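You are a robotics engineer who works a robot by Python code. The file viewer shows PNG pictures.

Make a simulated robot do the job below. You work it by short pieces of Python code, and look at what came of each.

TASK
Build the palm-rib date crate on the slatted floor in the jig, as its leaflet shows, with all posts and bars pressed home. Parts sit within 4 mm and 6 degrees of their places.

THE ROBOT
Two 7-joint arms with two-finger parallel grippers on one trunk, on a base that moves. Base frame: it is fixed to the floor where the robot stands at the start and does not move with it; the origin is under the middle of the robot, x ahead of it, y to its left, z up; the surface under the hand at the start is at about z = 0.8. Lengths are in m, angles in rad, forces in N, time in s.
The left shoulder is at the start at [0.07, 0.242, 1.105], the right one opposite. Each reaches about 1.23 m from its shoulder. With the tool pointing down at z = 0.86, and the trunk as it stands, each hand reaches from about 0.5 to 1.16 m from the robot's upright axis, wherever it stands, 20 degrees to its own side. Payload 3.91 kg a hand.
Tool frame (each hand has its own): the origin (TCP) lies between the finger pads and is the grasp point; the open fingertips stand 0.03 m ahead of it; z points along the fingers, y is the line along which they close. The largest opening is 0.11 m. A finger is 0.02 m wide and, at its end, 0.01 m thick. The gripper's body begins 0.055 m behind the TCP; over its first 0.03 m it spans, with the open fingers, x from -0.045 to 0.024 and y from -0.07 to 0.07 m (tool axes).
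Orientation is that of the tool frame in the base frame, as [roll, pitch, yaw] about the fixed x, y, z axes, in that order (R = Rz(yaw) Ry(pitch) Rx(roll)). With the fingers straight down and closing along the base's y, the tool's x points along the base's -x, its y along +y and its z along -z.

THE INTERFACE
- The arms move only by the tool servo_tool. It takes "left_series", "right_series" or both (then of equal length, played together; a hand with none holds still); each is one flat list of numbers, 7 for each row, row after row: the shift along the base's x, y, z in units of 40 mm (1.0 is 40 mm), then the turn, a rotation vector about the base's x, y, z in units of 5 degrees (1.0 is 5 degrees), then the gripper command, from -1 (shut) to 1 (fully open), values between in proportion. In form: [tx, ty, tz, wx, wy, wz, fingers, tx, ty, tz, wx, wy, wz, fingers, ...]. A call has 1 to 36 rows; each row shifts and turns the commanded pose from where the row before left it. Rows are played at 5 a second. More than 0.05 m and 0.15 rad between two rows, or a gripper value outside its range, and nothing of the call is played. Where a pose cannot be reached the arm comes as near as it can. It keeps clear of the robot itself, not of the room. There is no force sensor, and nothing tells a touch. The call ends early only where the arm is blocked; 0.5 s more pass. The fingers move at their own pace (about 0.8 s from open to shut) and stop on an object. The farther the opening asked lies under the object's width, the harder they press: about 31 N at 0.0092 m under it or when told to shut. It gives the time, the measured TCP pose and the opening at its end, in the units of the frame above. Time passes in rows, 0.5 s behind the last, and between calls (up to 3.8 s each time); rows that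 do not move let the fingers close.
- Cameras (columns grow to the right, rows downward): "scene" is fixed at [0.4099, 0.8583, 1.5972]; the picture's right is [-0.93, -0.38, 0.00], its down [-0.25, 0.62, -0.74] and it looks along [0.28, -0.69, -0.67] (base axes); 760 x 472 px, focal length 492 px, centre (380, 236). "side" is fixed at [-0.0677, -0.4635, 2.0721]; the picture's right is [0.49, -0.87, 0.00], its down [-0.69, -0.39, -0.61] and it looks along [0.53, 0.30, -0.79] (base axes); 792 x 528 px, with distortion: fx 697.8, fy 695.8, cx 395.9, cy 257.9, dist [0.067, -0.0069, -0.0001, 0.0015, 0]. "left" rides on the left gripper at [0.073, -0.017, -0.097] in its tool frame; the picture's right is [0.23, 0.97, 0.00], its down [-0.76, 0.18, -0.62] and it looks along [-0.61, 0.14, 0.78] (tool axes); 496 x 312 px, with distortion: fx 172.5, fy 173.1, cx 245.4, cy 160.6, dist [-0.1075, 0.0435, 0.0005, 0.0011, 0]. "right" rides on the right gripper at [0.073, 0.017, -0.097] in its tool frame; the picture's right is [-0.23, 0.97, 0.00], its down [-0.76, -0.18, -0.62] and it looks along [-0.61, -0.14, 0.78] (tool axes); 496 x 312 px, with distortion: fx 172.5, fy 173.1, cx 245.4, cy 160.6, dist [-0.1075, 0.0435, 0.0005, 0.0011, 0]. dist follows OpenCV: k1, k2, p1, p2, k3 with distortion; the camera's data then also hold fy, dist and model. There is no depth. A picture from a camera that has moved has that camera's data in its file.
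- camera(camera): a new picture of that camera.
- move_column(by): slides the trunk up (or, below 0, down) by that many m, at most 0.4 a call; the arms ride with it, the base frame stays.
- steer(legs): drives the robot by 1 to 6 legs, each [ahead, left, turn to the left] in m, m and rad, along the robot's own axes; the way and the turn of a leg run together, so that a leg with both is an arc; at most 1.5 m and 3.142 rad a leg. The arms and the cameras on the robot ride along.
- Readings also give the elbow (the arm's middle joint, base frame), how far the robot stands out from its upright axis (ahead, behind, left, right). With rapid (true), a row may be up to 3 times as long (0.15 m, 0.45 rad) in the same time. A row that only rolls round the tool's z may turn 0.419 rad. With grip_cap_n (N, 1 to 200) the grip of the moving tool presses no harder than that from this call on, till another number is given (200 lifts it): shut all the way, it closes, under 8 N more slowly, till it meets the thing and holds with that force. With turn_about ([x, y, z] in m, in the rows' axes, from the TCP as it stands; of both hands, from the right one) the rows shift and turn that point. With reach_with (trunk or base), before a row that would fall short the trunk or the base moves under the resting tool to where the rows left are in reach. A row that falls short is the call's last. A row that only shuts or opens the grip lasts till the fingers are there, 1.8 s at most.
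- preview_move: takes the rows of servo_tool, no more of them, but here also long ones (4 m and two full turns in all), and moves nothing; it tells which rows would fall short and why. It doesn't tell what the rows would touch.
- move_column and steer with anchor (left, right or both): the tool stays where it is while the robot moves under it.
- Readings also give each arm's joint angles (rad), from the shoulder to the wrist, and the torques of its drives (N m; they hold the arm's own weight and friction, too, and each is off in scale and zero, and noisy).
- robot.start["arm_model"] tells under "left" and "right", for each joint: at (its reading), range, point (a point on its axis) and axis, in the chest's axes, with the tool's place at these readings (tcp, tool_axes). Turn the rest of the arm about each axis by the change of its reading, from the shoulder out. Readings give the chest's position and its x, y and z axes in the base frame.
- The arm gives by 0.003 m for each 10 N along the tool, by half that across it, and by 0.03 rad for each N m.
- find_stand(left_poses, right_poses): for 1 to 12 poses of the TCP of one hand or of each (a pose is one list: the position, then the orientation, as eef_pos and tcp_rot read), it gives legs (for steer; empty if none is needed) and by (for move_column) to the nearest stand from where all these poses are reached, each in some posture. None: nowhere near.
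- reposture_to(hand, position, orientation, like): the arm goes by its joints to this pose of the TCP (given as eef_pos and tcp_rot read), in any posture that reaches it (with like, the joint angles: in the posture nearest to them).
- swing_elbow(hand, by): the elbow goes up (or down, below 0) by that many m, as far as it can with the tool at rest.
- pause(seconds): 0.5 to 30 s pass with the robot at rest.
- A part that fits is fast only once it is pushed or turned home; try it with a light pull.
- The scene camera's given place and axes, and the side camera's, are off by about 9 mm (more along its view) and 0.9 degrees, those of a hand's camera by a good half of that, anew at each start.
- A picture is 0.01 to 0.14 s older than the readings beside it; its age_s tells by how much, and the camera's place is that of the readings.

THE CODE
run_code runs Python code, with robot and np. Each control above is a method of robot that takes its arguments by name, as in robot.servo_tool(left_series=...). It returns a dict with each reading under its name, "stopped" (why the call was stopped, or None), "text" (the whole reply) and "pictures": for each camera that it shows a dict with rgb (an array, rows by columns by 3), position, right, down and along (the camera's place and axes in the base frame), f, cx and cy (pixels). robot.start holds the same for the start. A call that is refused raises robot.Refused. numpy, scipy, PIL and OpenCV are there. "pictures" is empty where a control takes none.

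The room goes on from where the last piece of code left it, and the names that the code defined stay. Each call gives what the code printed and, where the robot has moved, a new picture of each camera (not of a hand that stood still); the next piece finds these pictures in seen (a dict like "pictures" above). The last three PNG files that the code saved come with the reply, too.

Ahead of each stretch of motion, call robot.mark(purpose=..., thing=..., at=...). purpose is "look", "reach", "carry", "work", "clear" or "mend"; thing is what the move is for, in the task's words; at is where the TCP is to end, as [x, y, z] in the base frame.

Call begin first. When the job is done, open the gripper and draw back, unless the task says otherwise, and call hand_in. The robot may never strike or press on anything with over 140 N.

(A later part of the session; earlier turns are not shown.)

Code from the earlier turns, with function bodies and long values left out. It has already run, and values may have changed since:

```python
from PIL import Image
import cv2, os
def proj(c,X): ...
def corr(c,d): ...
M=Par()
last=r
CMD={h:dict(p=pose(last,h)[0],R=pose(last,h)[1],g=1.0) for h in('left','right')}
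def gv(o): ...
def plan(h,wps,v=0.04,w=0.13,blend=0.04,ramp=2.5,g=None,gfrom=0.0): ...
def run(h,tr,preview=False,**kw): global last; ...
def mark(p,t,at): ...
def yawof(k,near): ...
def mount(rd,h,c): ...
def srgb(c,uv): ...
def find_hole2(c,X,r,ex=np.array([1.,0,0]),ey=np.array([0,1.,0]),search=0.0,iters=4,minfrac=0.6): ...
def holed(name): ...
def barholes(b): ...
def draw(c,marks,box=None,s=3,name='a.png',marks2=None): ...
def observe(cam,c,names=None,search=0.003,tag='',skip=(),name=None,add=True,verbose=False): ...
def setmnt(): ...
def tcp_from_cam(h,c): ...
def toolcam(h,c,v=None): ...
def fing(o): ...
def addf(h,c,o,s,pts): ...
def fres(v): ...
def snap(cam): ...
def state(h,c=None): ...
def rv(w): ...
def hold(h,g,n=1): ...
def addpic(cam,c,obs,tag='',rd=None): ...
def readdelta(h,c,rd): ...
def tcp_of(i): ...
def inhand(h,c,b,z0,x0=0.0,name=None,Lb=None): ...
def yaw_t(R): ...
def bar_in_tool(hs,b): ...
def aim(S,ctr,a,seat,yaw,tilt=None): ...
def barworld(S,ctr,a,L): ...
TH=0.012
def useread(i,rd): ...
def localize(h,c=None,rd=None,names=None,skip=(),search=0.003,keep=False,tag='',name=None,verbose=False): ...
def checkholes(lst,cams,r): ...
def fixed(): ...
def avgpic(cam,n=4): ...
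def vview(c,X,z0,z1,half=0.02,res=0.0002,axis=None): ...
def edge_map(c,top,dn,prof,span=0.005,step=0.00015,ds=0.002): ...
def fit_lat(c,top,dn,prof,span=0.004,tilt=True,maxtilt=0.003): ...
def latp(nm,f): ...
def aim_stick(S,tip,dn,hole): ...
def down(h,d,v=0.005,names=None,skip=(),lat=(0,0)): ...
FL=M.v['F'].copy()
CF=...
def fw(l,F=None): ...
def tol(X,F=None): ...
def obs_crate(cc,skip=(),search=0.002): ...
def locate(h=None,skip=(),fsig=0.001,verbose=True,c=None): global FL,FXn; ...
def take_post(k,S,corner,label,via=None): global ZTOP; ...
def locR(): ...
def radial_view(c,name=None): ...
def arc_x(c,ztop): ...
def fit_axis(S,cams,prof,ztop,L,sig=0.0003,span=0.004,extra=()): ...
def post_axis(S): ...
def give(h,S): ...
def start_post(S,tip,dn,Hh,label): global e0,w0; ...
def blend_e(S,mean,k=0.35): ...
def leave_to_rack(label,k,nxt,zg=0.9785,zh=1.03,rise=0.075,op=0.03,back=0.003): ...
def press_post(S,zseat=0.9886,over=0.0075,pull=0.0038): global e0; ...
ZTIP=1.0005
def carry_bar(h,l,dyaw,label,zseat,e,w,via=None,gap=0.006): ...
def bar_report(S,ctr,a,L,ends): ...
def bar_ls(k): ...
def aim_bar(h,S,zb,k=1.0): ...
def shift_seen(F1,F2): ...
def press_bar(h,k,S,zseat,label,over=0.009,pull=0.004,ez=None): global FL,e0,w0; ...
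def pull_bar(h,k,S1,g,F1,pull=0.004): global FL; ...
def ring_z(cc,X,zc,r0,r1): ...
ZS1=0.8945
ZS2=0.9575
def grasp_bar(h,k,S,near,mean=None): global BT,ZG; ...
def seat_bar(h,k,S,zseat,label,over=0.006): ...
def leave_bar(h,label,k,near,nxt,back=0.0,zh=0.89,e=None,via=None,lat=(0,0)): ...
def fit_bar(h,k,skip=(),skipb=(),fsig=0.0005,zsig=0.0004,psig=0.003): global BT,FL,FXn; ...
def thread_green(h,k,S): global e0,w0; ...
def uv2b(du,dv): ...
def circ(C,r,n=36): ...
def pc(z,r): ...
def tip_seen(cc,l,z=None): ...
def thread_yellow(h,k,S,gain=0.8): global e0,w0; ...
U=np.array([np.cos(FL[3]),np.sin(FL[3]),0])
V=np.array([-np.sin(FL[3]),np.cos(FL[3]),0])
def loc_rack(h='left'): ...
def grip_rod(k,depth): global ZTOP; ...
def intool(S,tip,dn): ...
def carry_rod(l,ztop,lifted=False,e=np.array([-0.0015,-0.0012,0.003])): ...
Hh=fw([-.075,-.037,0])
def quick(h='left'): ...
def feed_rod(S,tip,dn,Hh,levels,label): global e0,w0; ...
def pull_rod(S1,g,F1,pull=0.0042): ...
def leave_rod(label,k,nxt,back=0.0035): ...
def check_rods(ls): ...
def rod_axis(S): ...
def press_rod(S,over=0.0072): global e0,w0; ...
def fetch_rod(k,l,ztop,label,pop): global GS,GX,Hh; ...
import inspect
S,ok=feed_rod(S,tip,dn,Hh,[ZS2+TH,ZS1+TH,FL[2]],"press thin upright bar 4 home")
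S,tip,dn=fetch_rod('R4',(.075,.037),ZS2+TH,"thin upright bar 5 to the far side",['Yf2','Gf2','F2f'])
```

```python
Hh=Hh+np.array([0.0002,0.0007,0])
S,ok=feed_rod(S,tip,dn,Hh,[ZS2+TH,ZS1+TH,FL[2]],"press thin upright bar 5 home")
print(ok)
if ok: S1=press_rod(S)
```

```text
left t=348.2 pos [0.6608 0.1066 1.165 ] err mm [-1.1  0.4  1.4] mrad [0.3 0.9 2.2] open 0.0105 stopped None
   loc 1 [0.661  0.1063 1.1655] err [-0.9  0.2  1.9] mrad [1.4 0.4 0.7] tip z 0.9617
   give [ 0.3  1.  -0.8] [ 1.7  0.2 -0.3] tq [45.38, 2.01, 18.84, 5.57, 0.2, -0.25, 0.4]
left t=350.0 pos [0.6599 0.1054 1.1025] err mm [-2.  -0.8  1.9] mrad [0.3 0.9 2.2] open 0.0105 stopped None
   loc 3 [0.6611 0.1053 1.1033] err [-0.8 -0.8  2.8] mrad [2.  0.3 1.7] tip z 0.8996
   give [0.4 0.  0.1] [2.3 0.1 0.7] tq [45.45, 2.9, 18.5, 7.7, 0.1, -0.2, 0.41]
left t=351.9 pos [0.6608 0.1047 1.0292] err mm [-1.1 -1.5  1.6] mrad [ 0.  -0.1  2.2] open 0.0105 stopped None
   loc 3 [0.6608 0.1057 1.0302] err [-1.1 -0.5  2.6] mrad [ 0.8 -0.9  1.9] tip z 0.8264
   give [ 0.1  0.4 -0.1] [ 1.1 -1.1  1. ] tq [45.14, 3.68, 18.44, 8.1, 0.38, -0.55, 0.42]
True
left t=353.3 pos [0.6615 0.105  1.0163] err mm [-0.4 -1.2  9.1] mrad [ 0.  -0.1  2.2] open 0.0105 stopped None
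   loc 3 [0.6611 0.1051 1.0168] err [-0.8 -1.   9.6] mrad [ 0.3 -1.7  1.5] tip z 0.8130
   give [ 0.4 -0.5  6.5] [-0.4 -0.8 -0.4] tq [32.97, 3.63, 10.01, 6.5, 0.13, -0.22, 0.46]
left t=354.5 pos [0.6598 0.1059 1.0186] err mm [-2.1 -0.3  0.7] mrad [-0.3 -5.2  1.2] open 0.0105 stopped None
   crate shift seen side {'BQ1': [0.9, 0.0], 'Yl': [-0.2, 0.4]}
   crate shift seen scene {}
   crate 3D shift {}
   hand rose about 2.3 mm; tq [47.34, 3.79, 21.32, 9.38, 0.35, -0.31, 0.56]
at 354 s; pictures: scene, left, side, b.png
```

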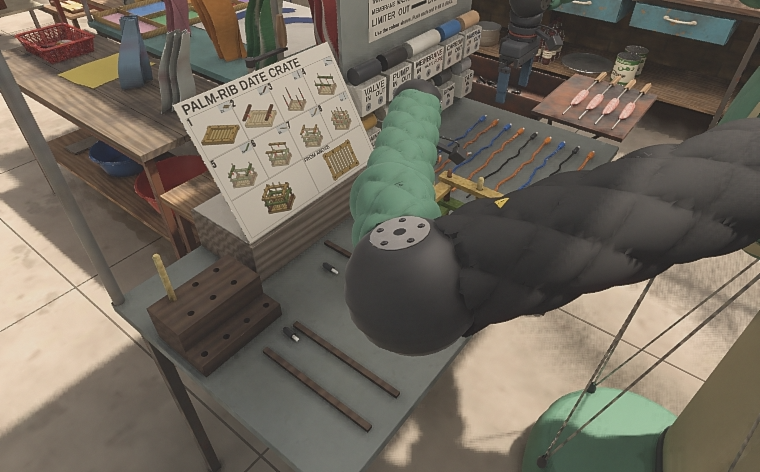

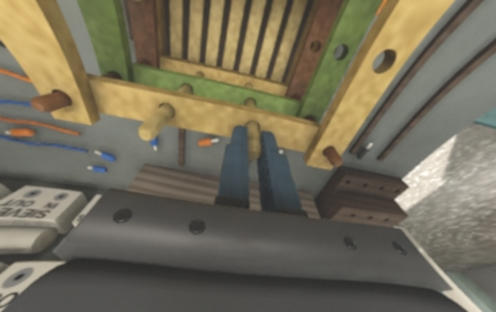

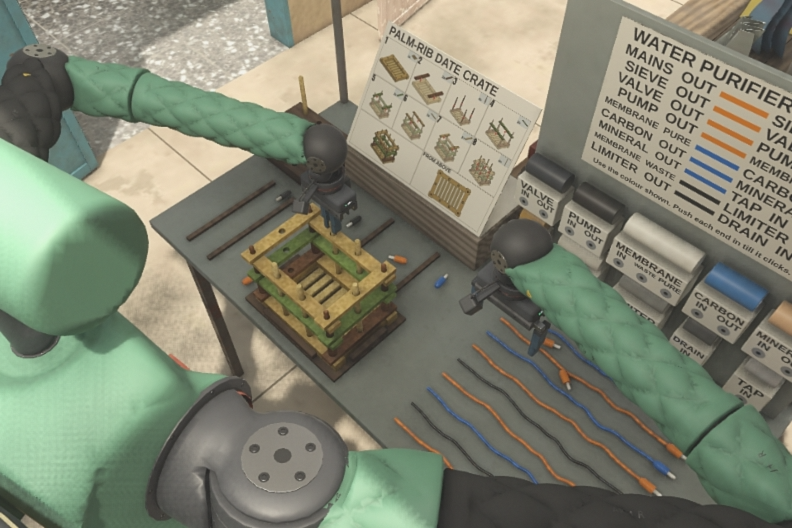

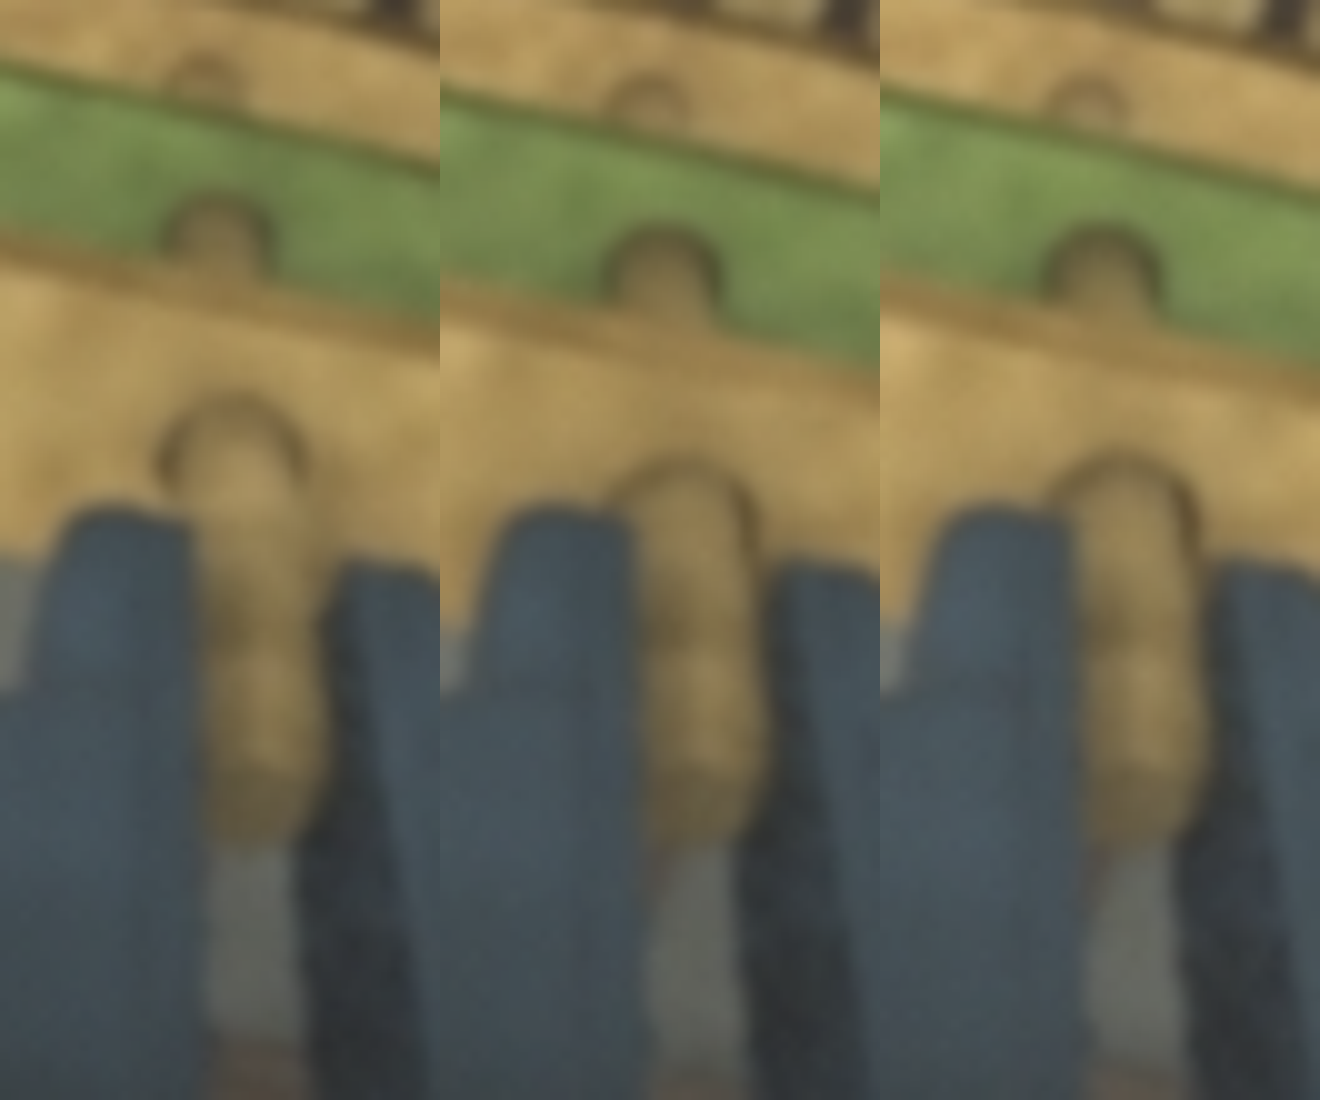

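```python
leave_rod("thin upright bar 5",'R3',"thin upright bar 6",back=0.0038)
locate()
S,tip,dn=fetch_rod('R3',(0,.11),ZS2+2*TH,"thin upright bar 6 to the left end",['Yl','Gl','BQ1'])
```

```text
left t=355.1 pos [0.6611 0.1052 1.0159] err mm [-0.8 -1.   1.8] mrad [-0.6  5.2  2.2] open 0.0316 stopped None
19 rows: every row is in reach
left t=359.8 pos [1.0165 0.4261 1.0475] err mm [-2.3 -0.9  3.7] mrad [0.3 4.8 4.2] open 0.0316 stopped None
   crate [ 579.3   87.   833.5 -257. ] moved [ 0.62 -0.56 -2.91] n [3, 1]  chi 0.95
      side {'BQ1': [-0.1, 0.1], 'Gl': [0.2, -0.8], 'Yl': [0.5, -0.0]}
      scene {'BQ1': [-0.3, 0.3]}
   loc 0 [1.0179 0.4267 1.048 ] err [-0.9 -0.4  4.2] mrad [-0.2  2.9  2.7] vs read [-1.4 -0.6 -0.5]
   hand n [ 0.02 -1.    0.  ] d 0.40 mm at 58 slope 0.0 mrad score 0.84 dr 0.3
left t=361.2 pos [1.0164 0.4263 1.006 ] err mm [-2.  -0.1  1.7] mrad [-2.8  5.9  2.1] open 0.0316 stopped None
   loc 0 [1.0167 0.4262 1.0064] err [-1.7 -0.2  2.1] mrad [-3.1  4.9  1.4] vs read [-0.3  0.1 -0.4]
   rod in tool [-0.6 -0.5  6.9]
left t=362.0 pos [1.0169 0.4262 1.0057] err mm [-1.5 -0.2  1.4] mrad [-2.3  7.8  4.1] open 0.0103 stopped None
   grip offset -0.5 mm, lean in tool -1.4 mrad
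23 rows: every row is in reach
left t=367.1 pos [0.6052 0.1942 1.1892] err mm [-2.8 -1.   0.8] mrad [-0.3  5.2  2.2] open 0.0103 stopped None
   crate [ 579.3   87.   833.5 -257. ] moved [0. 0. 0.] n [0, 0] (0, 0) chi 0.00
   hand [0.6045 0.1936 1.1901] err [-3.6 -1.6  1.6] mrad [-1.2  4.3  0.6] vs read [ 0.7  0.6 -0.9] vs cam [-0.7 -0.6  0.9]
   scene n [-0.96 -0.28  0.  ] d 0.15 mm at 107 slope 20.8 mrad score 0.28 dr 0.3
   side n [ 0.7  -0.71 -0.  ] d -0.55 mm at 107 slope -5.6 mrad score 0.83 dr -0.3
   hand n [ 0.04 -1.    0.  ] d -0.15 mm at 107 slope -22.6 mrad score 0.58 dr 0.6
   axis: grip off [-0.14  0.06] slope vs tool [-3.2  2.1] tip [0.6036 0.1936 0.9871] lean mrad [-6.1  0.5] res [0.2 0.5 0.1 0.2 0.1 0.3]
tip - hole [-3.6400e+00  1.3000e-01  1.5361e+02]
at 367 s; pictures: scene, left, side, a.png
```

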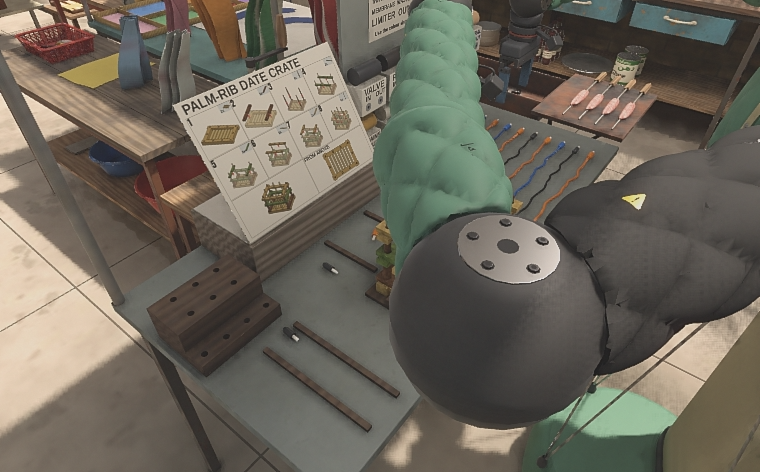

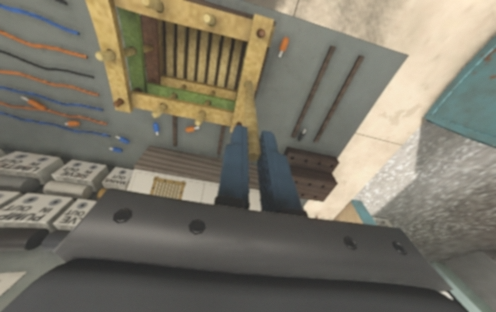

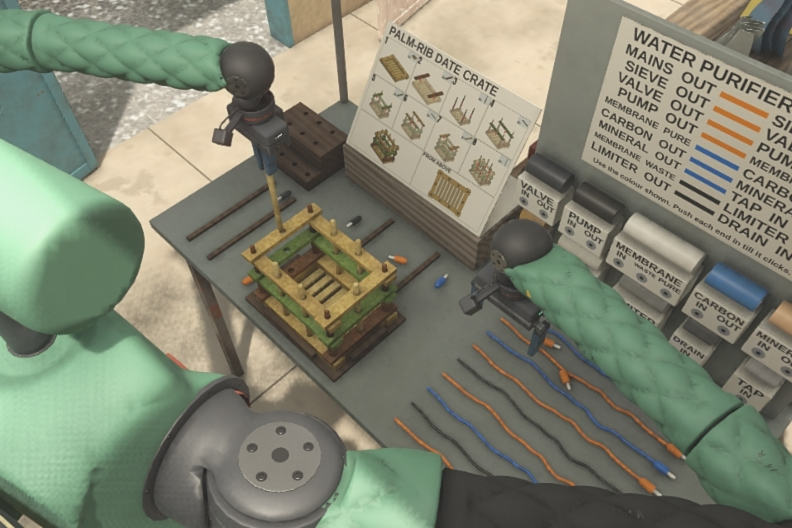

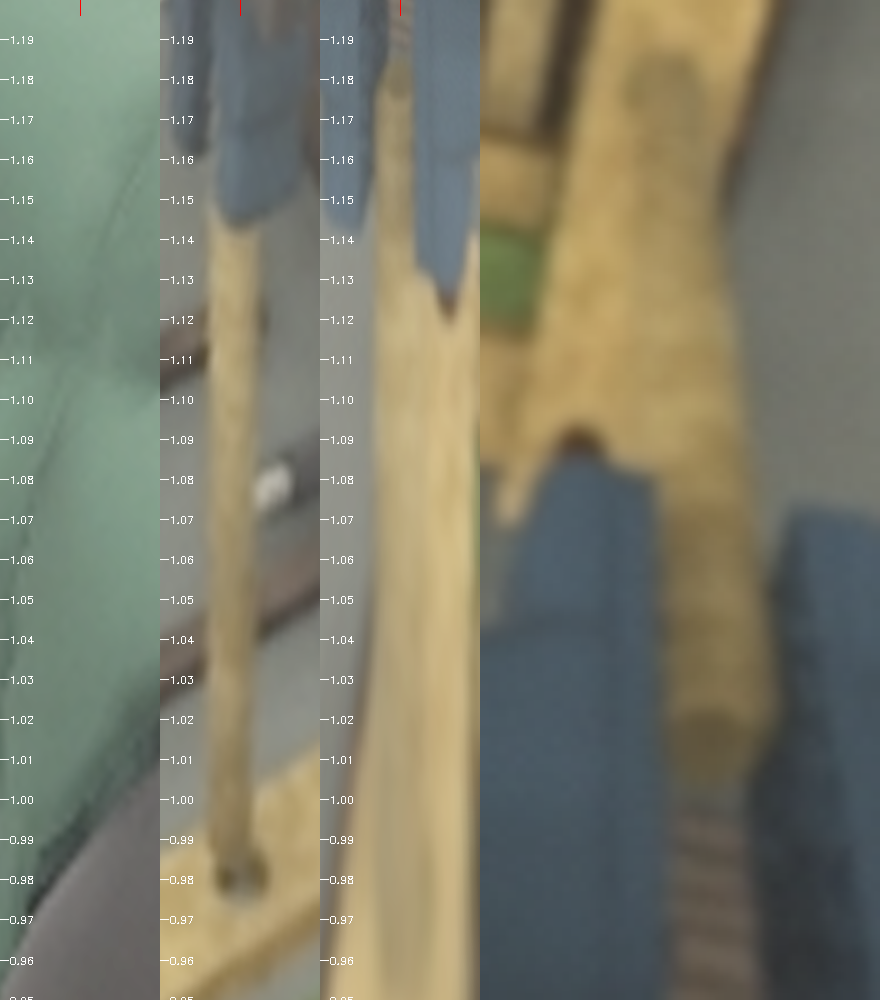

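```python
S,ok=feed_rod(S,tip,dn,Hh,[ZS2+2*TH,ZS1+2*TH,FL[2]+TH,FL[2]],"press thin upright bar 6 home")
print(ok)
if ok: S1=press_rod(S)
```

```text
left t=368.3 pos [0.6075 0.1946 1.1766] err mm [-2.  -0.5  1.5] mrad [3.9 1.1 2.2] open 0.0103 stopped None
   loc 0 [0.6075 0.1944 1.1778] err [-2.  -0.7  2.7] mrad [3.3 1.7 1.2] tip z 0.9749
   give [0.7 0.8 0.4] [ 4.6 -2.6  0.6] tq [38.03, 1.74, 17.35, 5.81, 0.27, -0.24, 0.4]
left t=369.9 pos [0.6082 0.1949 1.1143] err mm [-1.3 -0.2  2.2] mrad [3.9 1.1 2.2] open 0.0103 stopped None
   loc 0 [0.6079 0.1947 1.1145] err [-1.6 -0.4  2.4] mrad [2.3 1.4 1.2] tip z 0.9116
   give [1.1 1.2 0.1] [ 3.6 -2.9  0.6] tq [38.66, 3.37, 17.73, 7.28, 0.05, -0.35, 0.46]
left t=371.8 pos [0.6078 0.1929 1.0424] err mm [-1.7 -2.2  3.3] mrad [3.9 1.1 2.2] open 0.0103 stopped None
   loc 0 [0.6075 0.1932 1.0424] err [-2.  -1.8  3.2] mrad [3.3 1.3 1.2] tip z 0.8394
   give [ 0.6 -0.3  0.9] [ 4.6 -3.   0.6] tq [38.65, 4.9, 18.26, 9.57, 0.25, -0.45, 0.48]
left t=373.7 pos [0.6078 0.1952 1.0296] err mm [-1.7  0.1  2.5] mrad [2.  1.6 0.2] open 0.0103 stopped None
   loc 0 [0.6079 0.1947 1.0302] err [-1.6 -0.3  3. ] mrad [ 2.4  1.5 -0.9] tip z 0.8272
   give [1.  1.2 0.7] [ 3.6 -2.8 -1.5] tq [38.43, 4.47, 17.7, 9.06, 0.15, -0.4, 0.44]
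True
left t=375.1 pos [0.607  0.1942 1.0154] err mm [-2.5 -0.9  9.1] mrad [-1.4  1.5  0.2] open 0.0103 stopped None
   loc 0 [0.6071 0.1937 1.0157] err [-2.4 -1.4  9.4] mrad [-0.4  2.5 -0.6] tip z 0.8128
   give [-0.7 -1.1  6.3] [-2.8  0.9  0.3] tq [27.22, 5.81, 9.19, 5.16, -0.39, -0.22, 0.34]
left t=376.4 pos [0.6078 0.194  1.0171] err mm [-1.7 -1.1  0.3] mrad [3.6 0.1 0.2] open 0.0103 stopped None
   crate shift seen side {}
   crate shift seen scene {}
   crate 3D shift {}
   hand rose about 2.0 mm; tq [41.92, 5.91, 20.12, 9.33, 0.36, -0.71, 0.36]
at 376 s; pictures: scene, left, side, b.png
```

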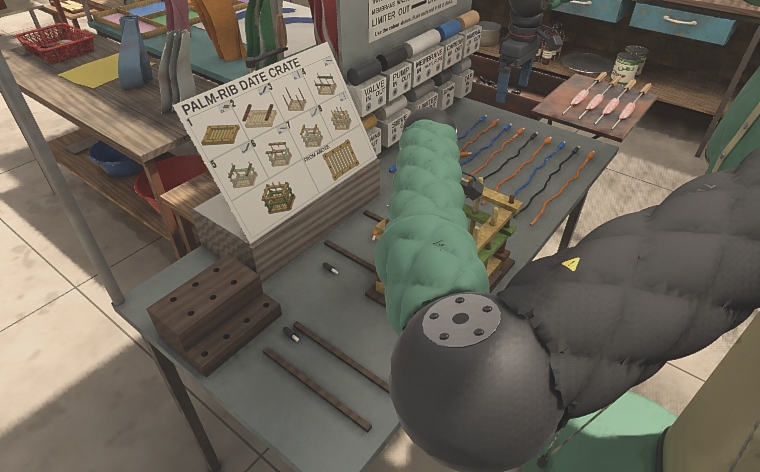

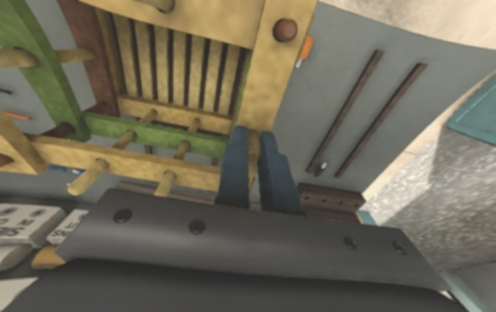

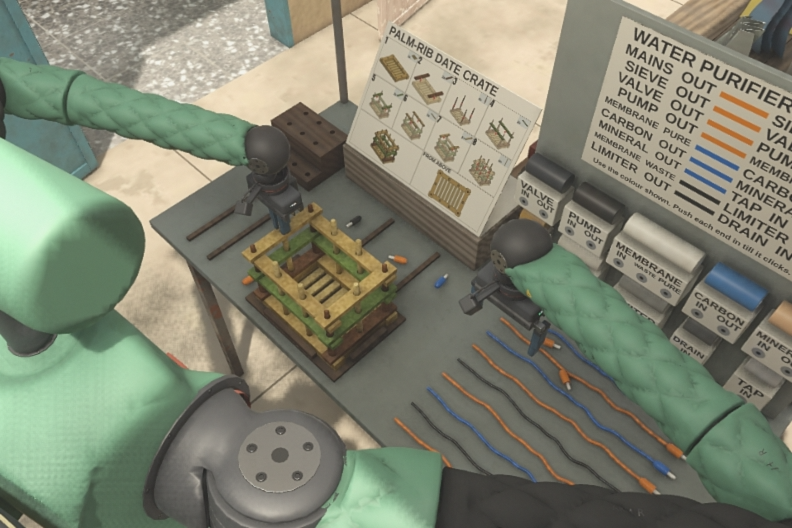

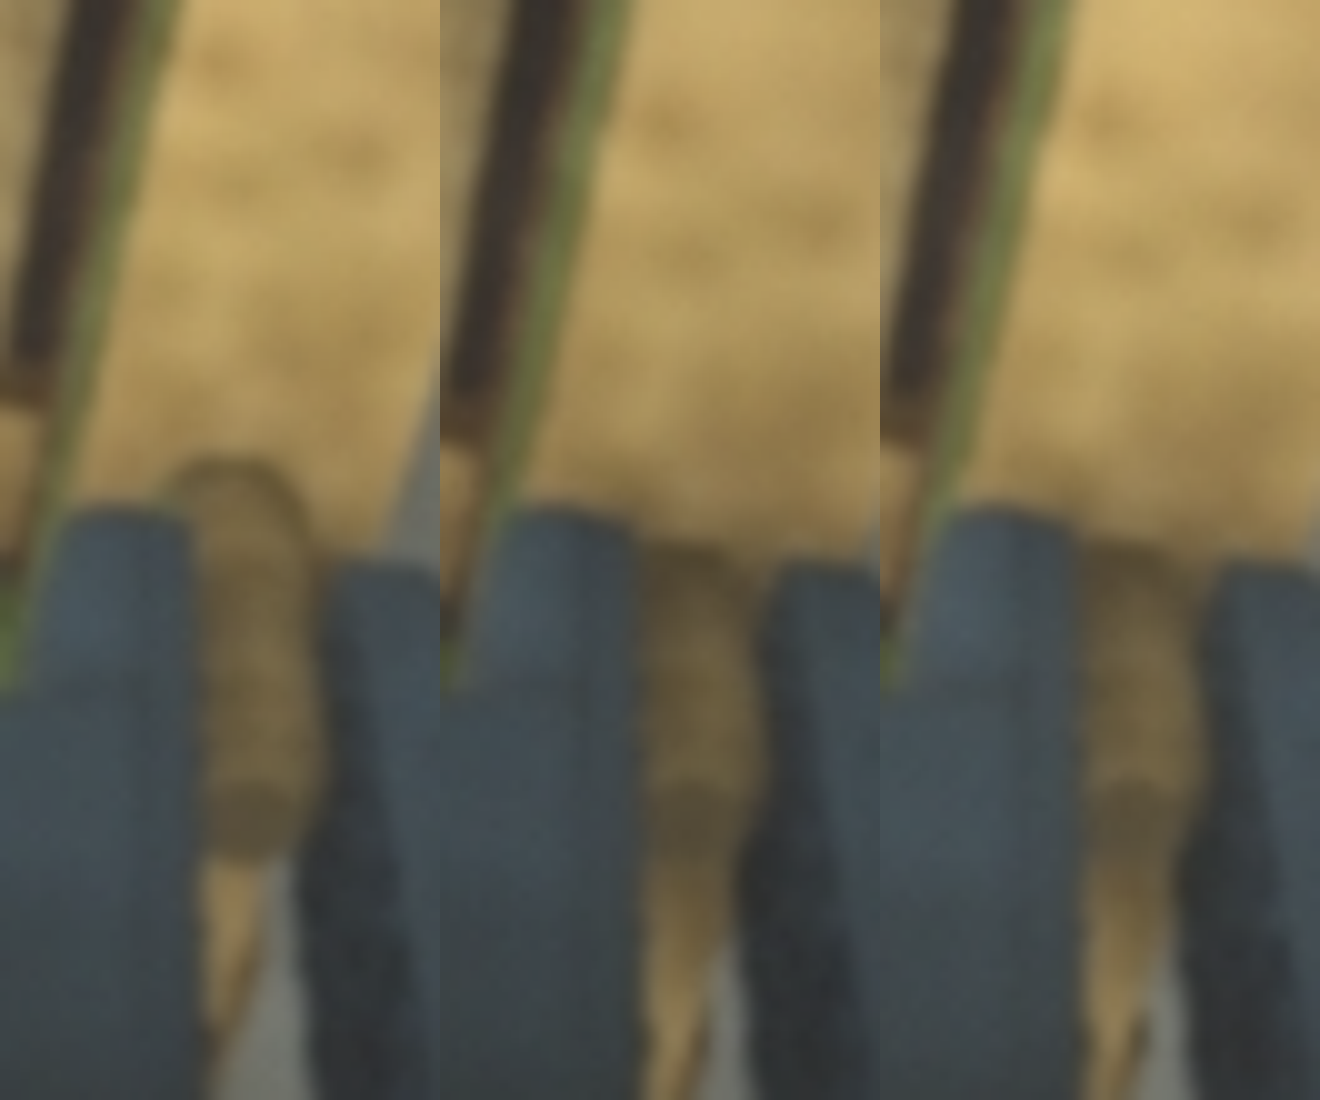

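```python
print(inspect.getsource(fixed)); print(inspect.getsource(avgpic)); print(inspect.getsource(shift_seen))
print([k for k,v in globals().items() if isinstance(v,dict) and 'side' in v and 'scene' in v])
Fa=dict(fixed())
def cr(im,x0,y0,x1,y1,s):
    return cv2.resize(np.clip(im[y0:y1,x0:x1],0,255).astype(np.uint8),None,fx=s,fy=s,interpolation=cv2.INTER_CUBIC)
a=robot.start['pictures']['side']['rgb']; b=Fa['side']['rgb']
Image.fromarray(np.hstack([cr(a,235,250,415,390,5),cr(b,235,250,415,390,5)])).save('a.png')
```

```text
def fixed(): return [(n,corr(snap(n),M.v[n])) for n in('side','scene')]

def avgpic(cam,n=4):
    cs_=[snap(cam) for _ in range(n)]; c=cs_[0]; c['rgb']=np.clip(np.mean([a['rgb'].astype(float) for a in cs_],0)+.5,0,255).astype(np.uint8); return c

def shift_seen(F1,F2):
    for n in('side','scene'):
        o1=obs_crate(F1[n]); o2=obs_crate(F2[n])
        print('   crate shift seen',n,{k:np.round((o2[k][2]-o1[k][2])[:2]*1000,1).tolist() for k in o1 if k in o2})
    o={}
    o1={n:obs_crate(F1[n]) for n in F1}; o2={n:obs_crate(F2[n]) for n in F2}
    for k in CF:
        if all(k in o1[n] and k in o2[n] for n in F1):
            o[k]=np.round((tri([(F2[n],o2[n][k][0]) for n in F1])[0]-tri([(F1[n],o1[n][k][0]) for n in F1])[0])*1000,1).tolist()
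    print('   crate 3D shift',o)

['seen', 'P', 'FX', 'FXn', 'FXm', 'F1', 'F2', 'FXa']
at 376 s; pictures: a.png
```

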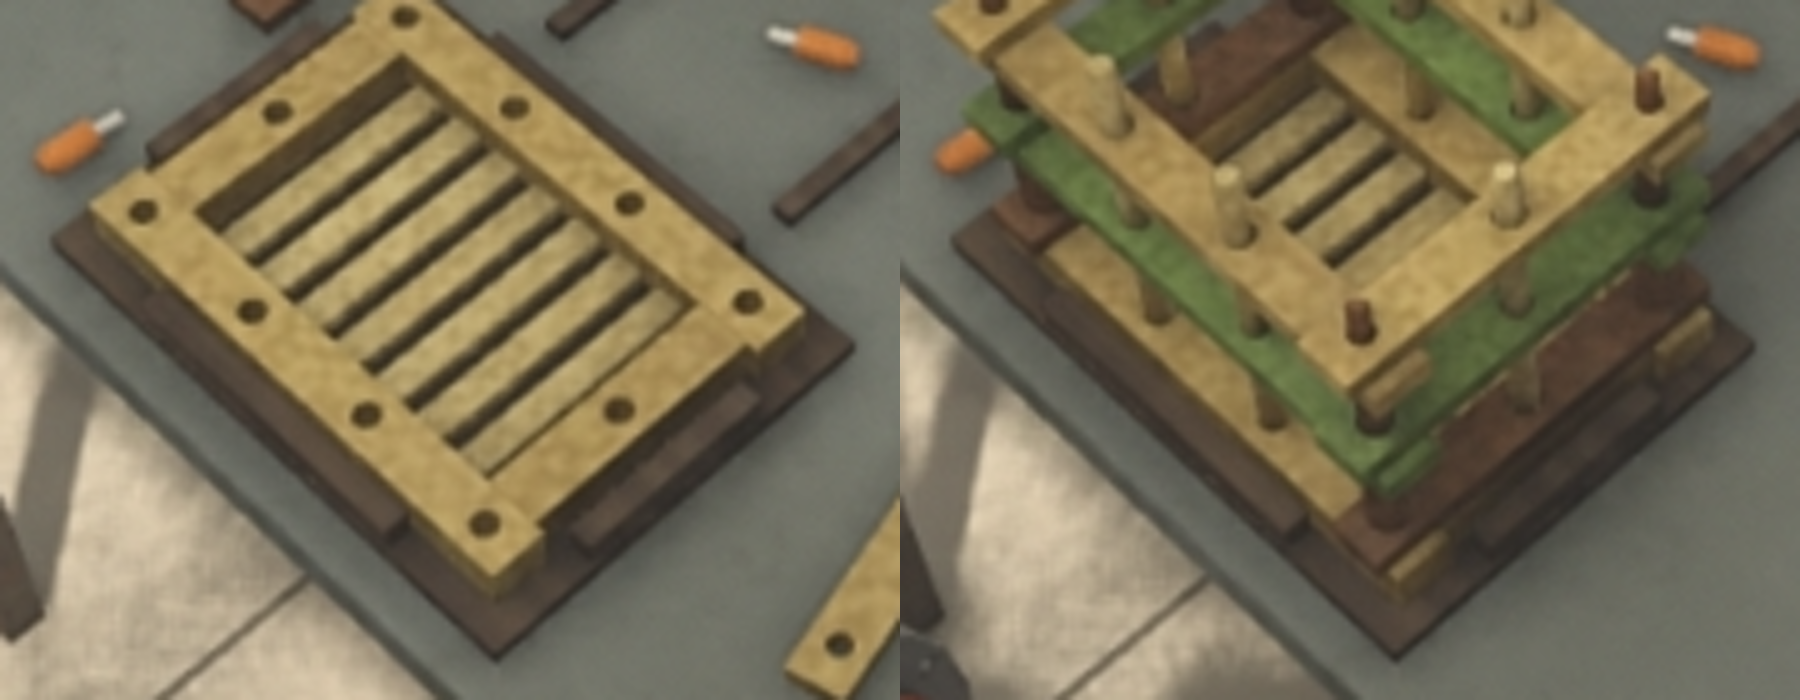

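```python
Fa={n:corr(avgpic(n,4),M.v[n]) for n in('side','scene')}
p=CMD['left']['p']+V*0.005 if len(V)==3 else CMD['left']['p']+np.r_[V,0]*0.005
mark("mend","date crate back to the middle of its jig",p+[-0.0015,-0.001,0])
run('left',plan('left',[(p,None)],v=0.0015,ramp=1))
Sq=quick()
Fb={n:corr(avgpic(n,4),M.v[n]) for n in('side','scene')}
def track(c1,c2,X,r=6):
    uv=proj(c1,np.array([X]))[0]; g1=c1['rgb'].astype(np.float32); g2=c2['rgb'].astype(np.float32)
    def pat(g,u): return cv2.getRectSubPix(g,(2*r+1,2*r+1),(float(u[0]),float(u[1])))
    t=pat(g1,uv); best=None
    for du in np.arange(-4,4.01,.1):
        for dv in np.arange(-4,4.01,.1):
            e=((pat(g2,uv+[du,dv])-t)**2).mean()
            if best is None or e<best[0]: best=(e,du,dv)
    J=np.array([(proj(c1,np.array([X+d*0.001]))[0]-uv) for d in (np.r_[U[:2],0],np.r_[V[:2],0])]).T
    return np.round(np.linalg.solve(J,best[1:]),1),round(float(best[0]),1)
for nm,l,z in [('floor nr',(-.08,-.125,0),0.83),('floor fr',(.08,-.125,0),0.83),('top nr',(-.075,-.11,0),0.985),('top fr',(.075,-.11,0),0.985),('top nl',(-.075,.11,0),0.985),('slats',(0.03,0,0),0.82)]:
    X=fw(list(l)); X[2]=z; print(nm,track(Fa['side'],Fb['side'],X))
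Image.fromarray(np.hstack([cr(a,235,250,415,390,5),cr(Fb['side']['rgb'],235,250,415,390,5)])).save('a.png')
```

```text
left t=377.9 pos [0.6091 0.2004 1.0171] err mm [-1.7  0.5  0.3] mrad [3.6 0.1 0.2] open 0.0103 stopped None
   loc 0 [0.6097 0.1998 1.0182] err [-1.1 -0.1  1.3] mrad [ 3.   0.9 -0.6] tip z 0.8152
floor nr (array([-0.3,  6.2]), 21.3)
floor fr (array([-0.8,  5.8]), 21.5)
top nr (array([-0.9,  5.7]), 30.3)
top fr (array([-1. ,  5.1]), 23.1)
top nl (array([0. , 6.1]), 20.7)
slats (array([-1.2,  6.1]), 9.4)
at 378 s; pictures: scene, left, side, a.png
```

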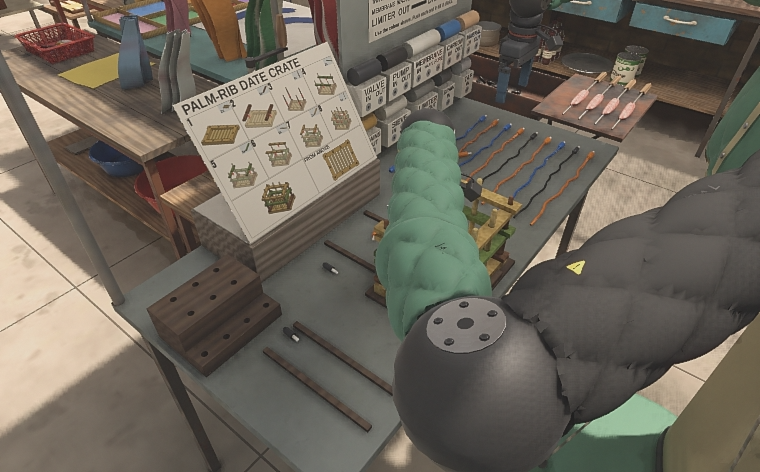

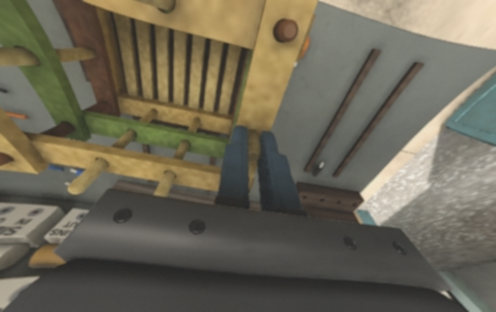

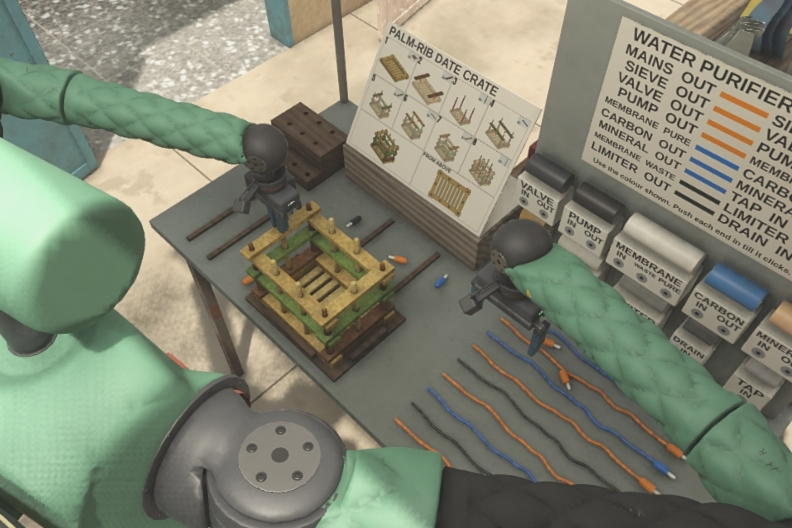

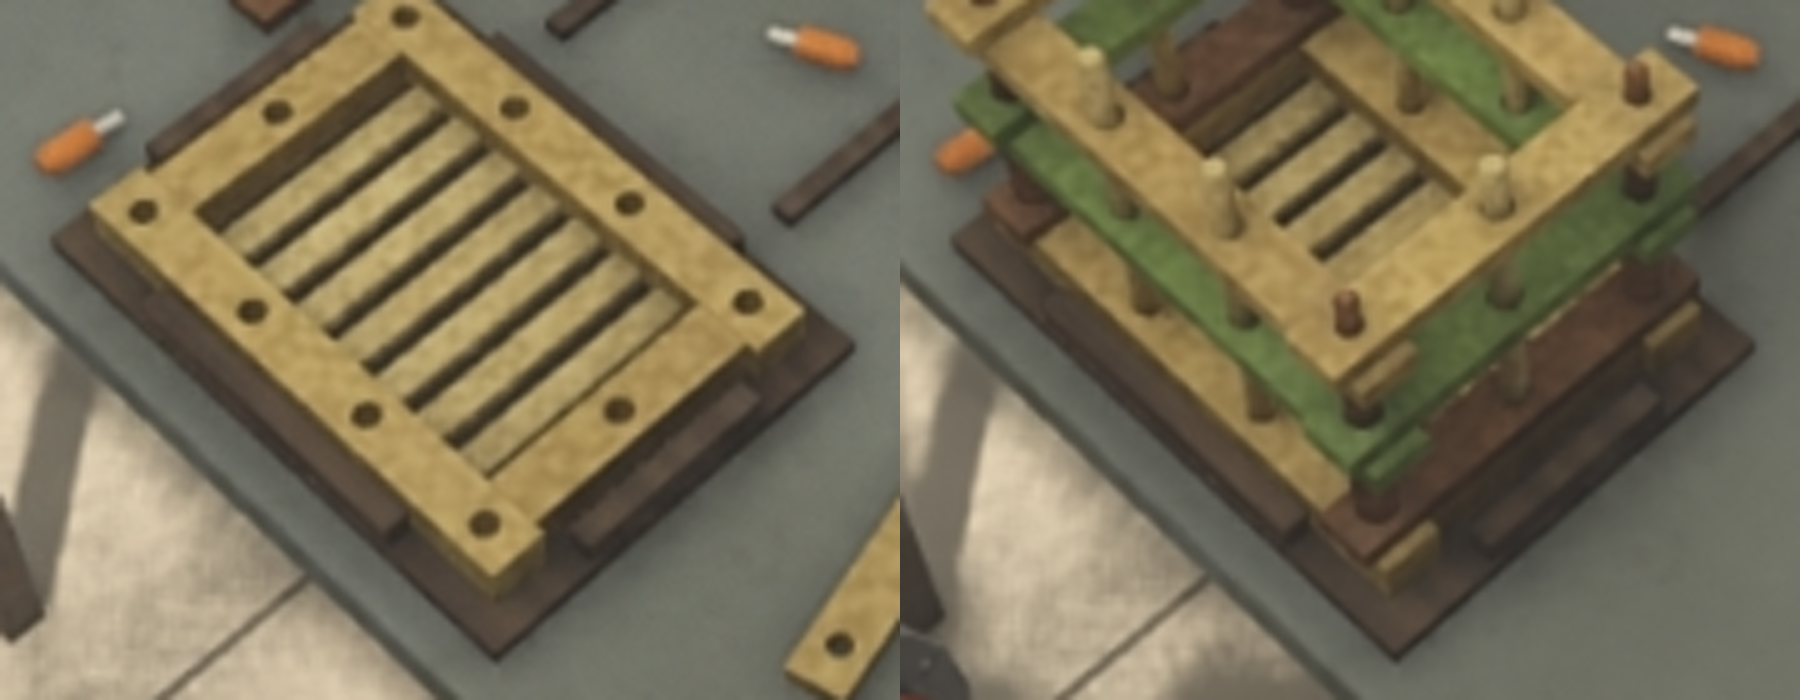

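```python
h='left'; p0=CMD[h]['p']+[0,0,-0.0038]-np.r_[V[:2],0]*0.001
end=np.array([0.58,0.33,1.11])
mark("clear","thin upright bar 6 and the finished crate",end)
run(h,[(p0,CMD[h]['R'],-1.0),(p0,CMD[h]['R'],gv(0.032))])
tr=plan(h,[(np.r_[p0[:2],1.09],None,0.03),(end,None,0.025)],blend=0.02)
assert run(h,tr,preview=True); run(h,tr)
```

```text
left t=378.6 pos [0.6101 0.1989 1.0152] err mm [-0.5 -0.   2.2] mrad [3.6 0.1 2.2] open 0.0315 stopped None
11 rows: every row is in reach
left t=381.7 pos [0.5792 0.3312 1.1108] err mm [-0.8  1.2  0.8] mrad [3.6 0.1 2.2] open 0.0315 stopped None
at 382 s; pictures: scene, left, side
```

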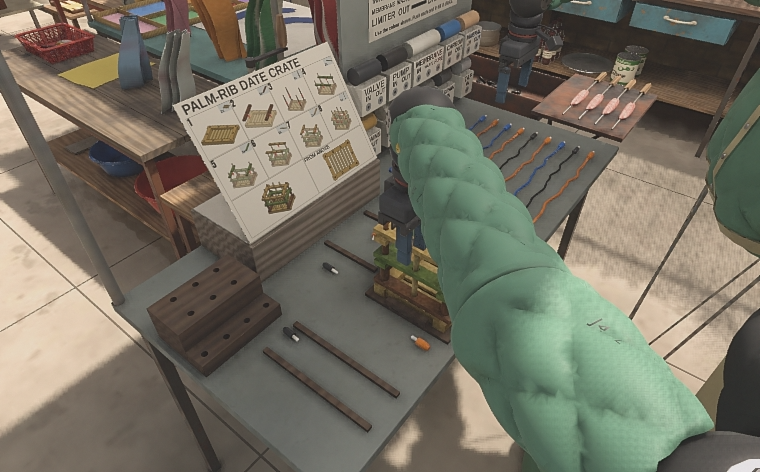

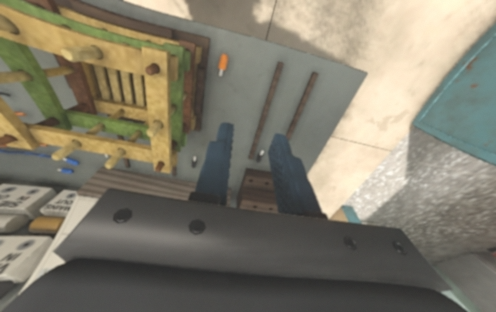

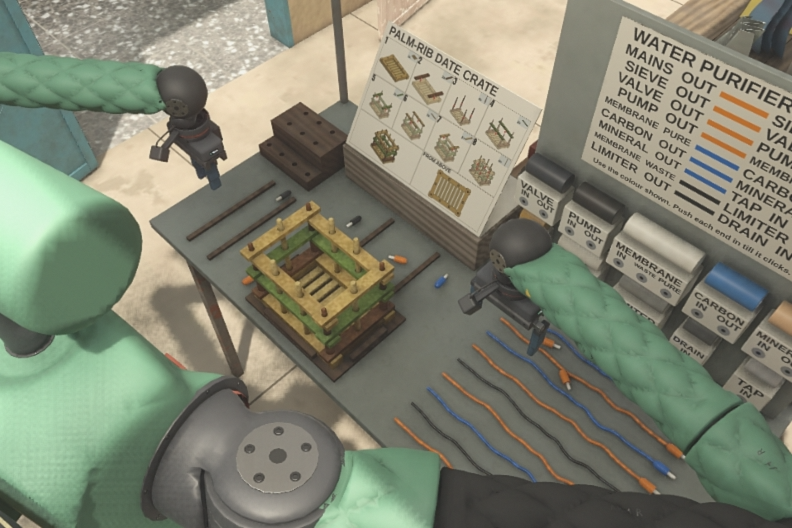

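```python
Fc={n:corr(avgpic(n,6),M.v[n]) for n in('side','scene')}
cl=avgpic('left',6); cl=corr(cl,M.v['left']+readdelta('left',cl,last)/2)
for nm,l,z in [('floor nr',(-.08,-.125,0),0.83),('floor fr',(.08,-.125,0),0.83),('top nr',(-.075,-.11,0),0.985),('top nl',(-.075,.11,0),0.985),('slats',(0.03,0,0),0.82)]:
    X=fw(list(l)); X[2]=z; print(nm,track(Fa['side'],Fc['side'],X))
Ff=FL.copy(); Ff[:2]+=np.array(V[:2])*0.0055-np.array(U[:2])*0.0005
def W(u,v,z):
    X=fw([u,v,0],Ff); X[2]=z; return X
rods=[(-.075,-.037),(0,-.11),(.075,-.037),(-.075,.037),(.075,.037),(0,.11)]; posts=[(s*.075,t*.11) for s in(-1,1) for t in(-1,1)]
def over(c,x0,y0,x1,y1,s):
    im=cr(c['rgb'],x0,y0,x1,y1,s).copy()
    def px(X): u=proj(c,np.array([X]))[0]; return (int(round((u[0]-x0+.5)*s)),int(round((u[1]-y0+.5)*s)))
    for u,v in rods: cv2.circle(im,px(W(u,v,1.0097)),2,(255,0,0),-1)
    for u,v in posts: cv2.circle(im,px(W(u,v,ZTIP)),2,(0,255,255),-1)
    return im
Image.fromarray(over(Fc['side'],232,190,412,385,7)).save('a.png')
Image.fromarray(over(cl,0,0,230,190,6)).save('b.png')
Image.fromarray(np.hstack([cr(Fc['scene']['rgb'],170,40,385,250,5),cr(Fc['scene']['rgb'],355,200,475,350,7)])).save('c.png')
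print(Ff)
```

```text
floor nr (array([-0.1,  6.2]), 14.1)
floor fr (array([-0.8,  5.8]), 28.8)
top nr (array([-0.8,  6.9]), 26.6)
top nl (array([-0.4,  6.2]), 18.3)
slats (array([-0.7,  5.7]), 33.2)
[ 0.58025605  0.09248641  0.83353052 -0.25703919]
at 382 s; pictures: a.png, b.png, c.png
```

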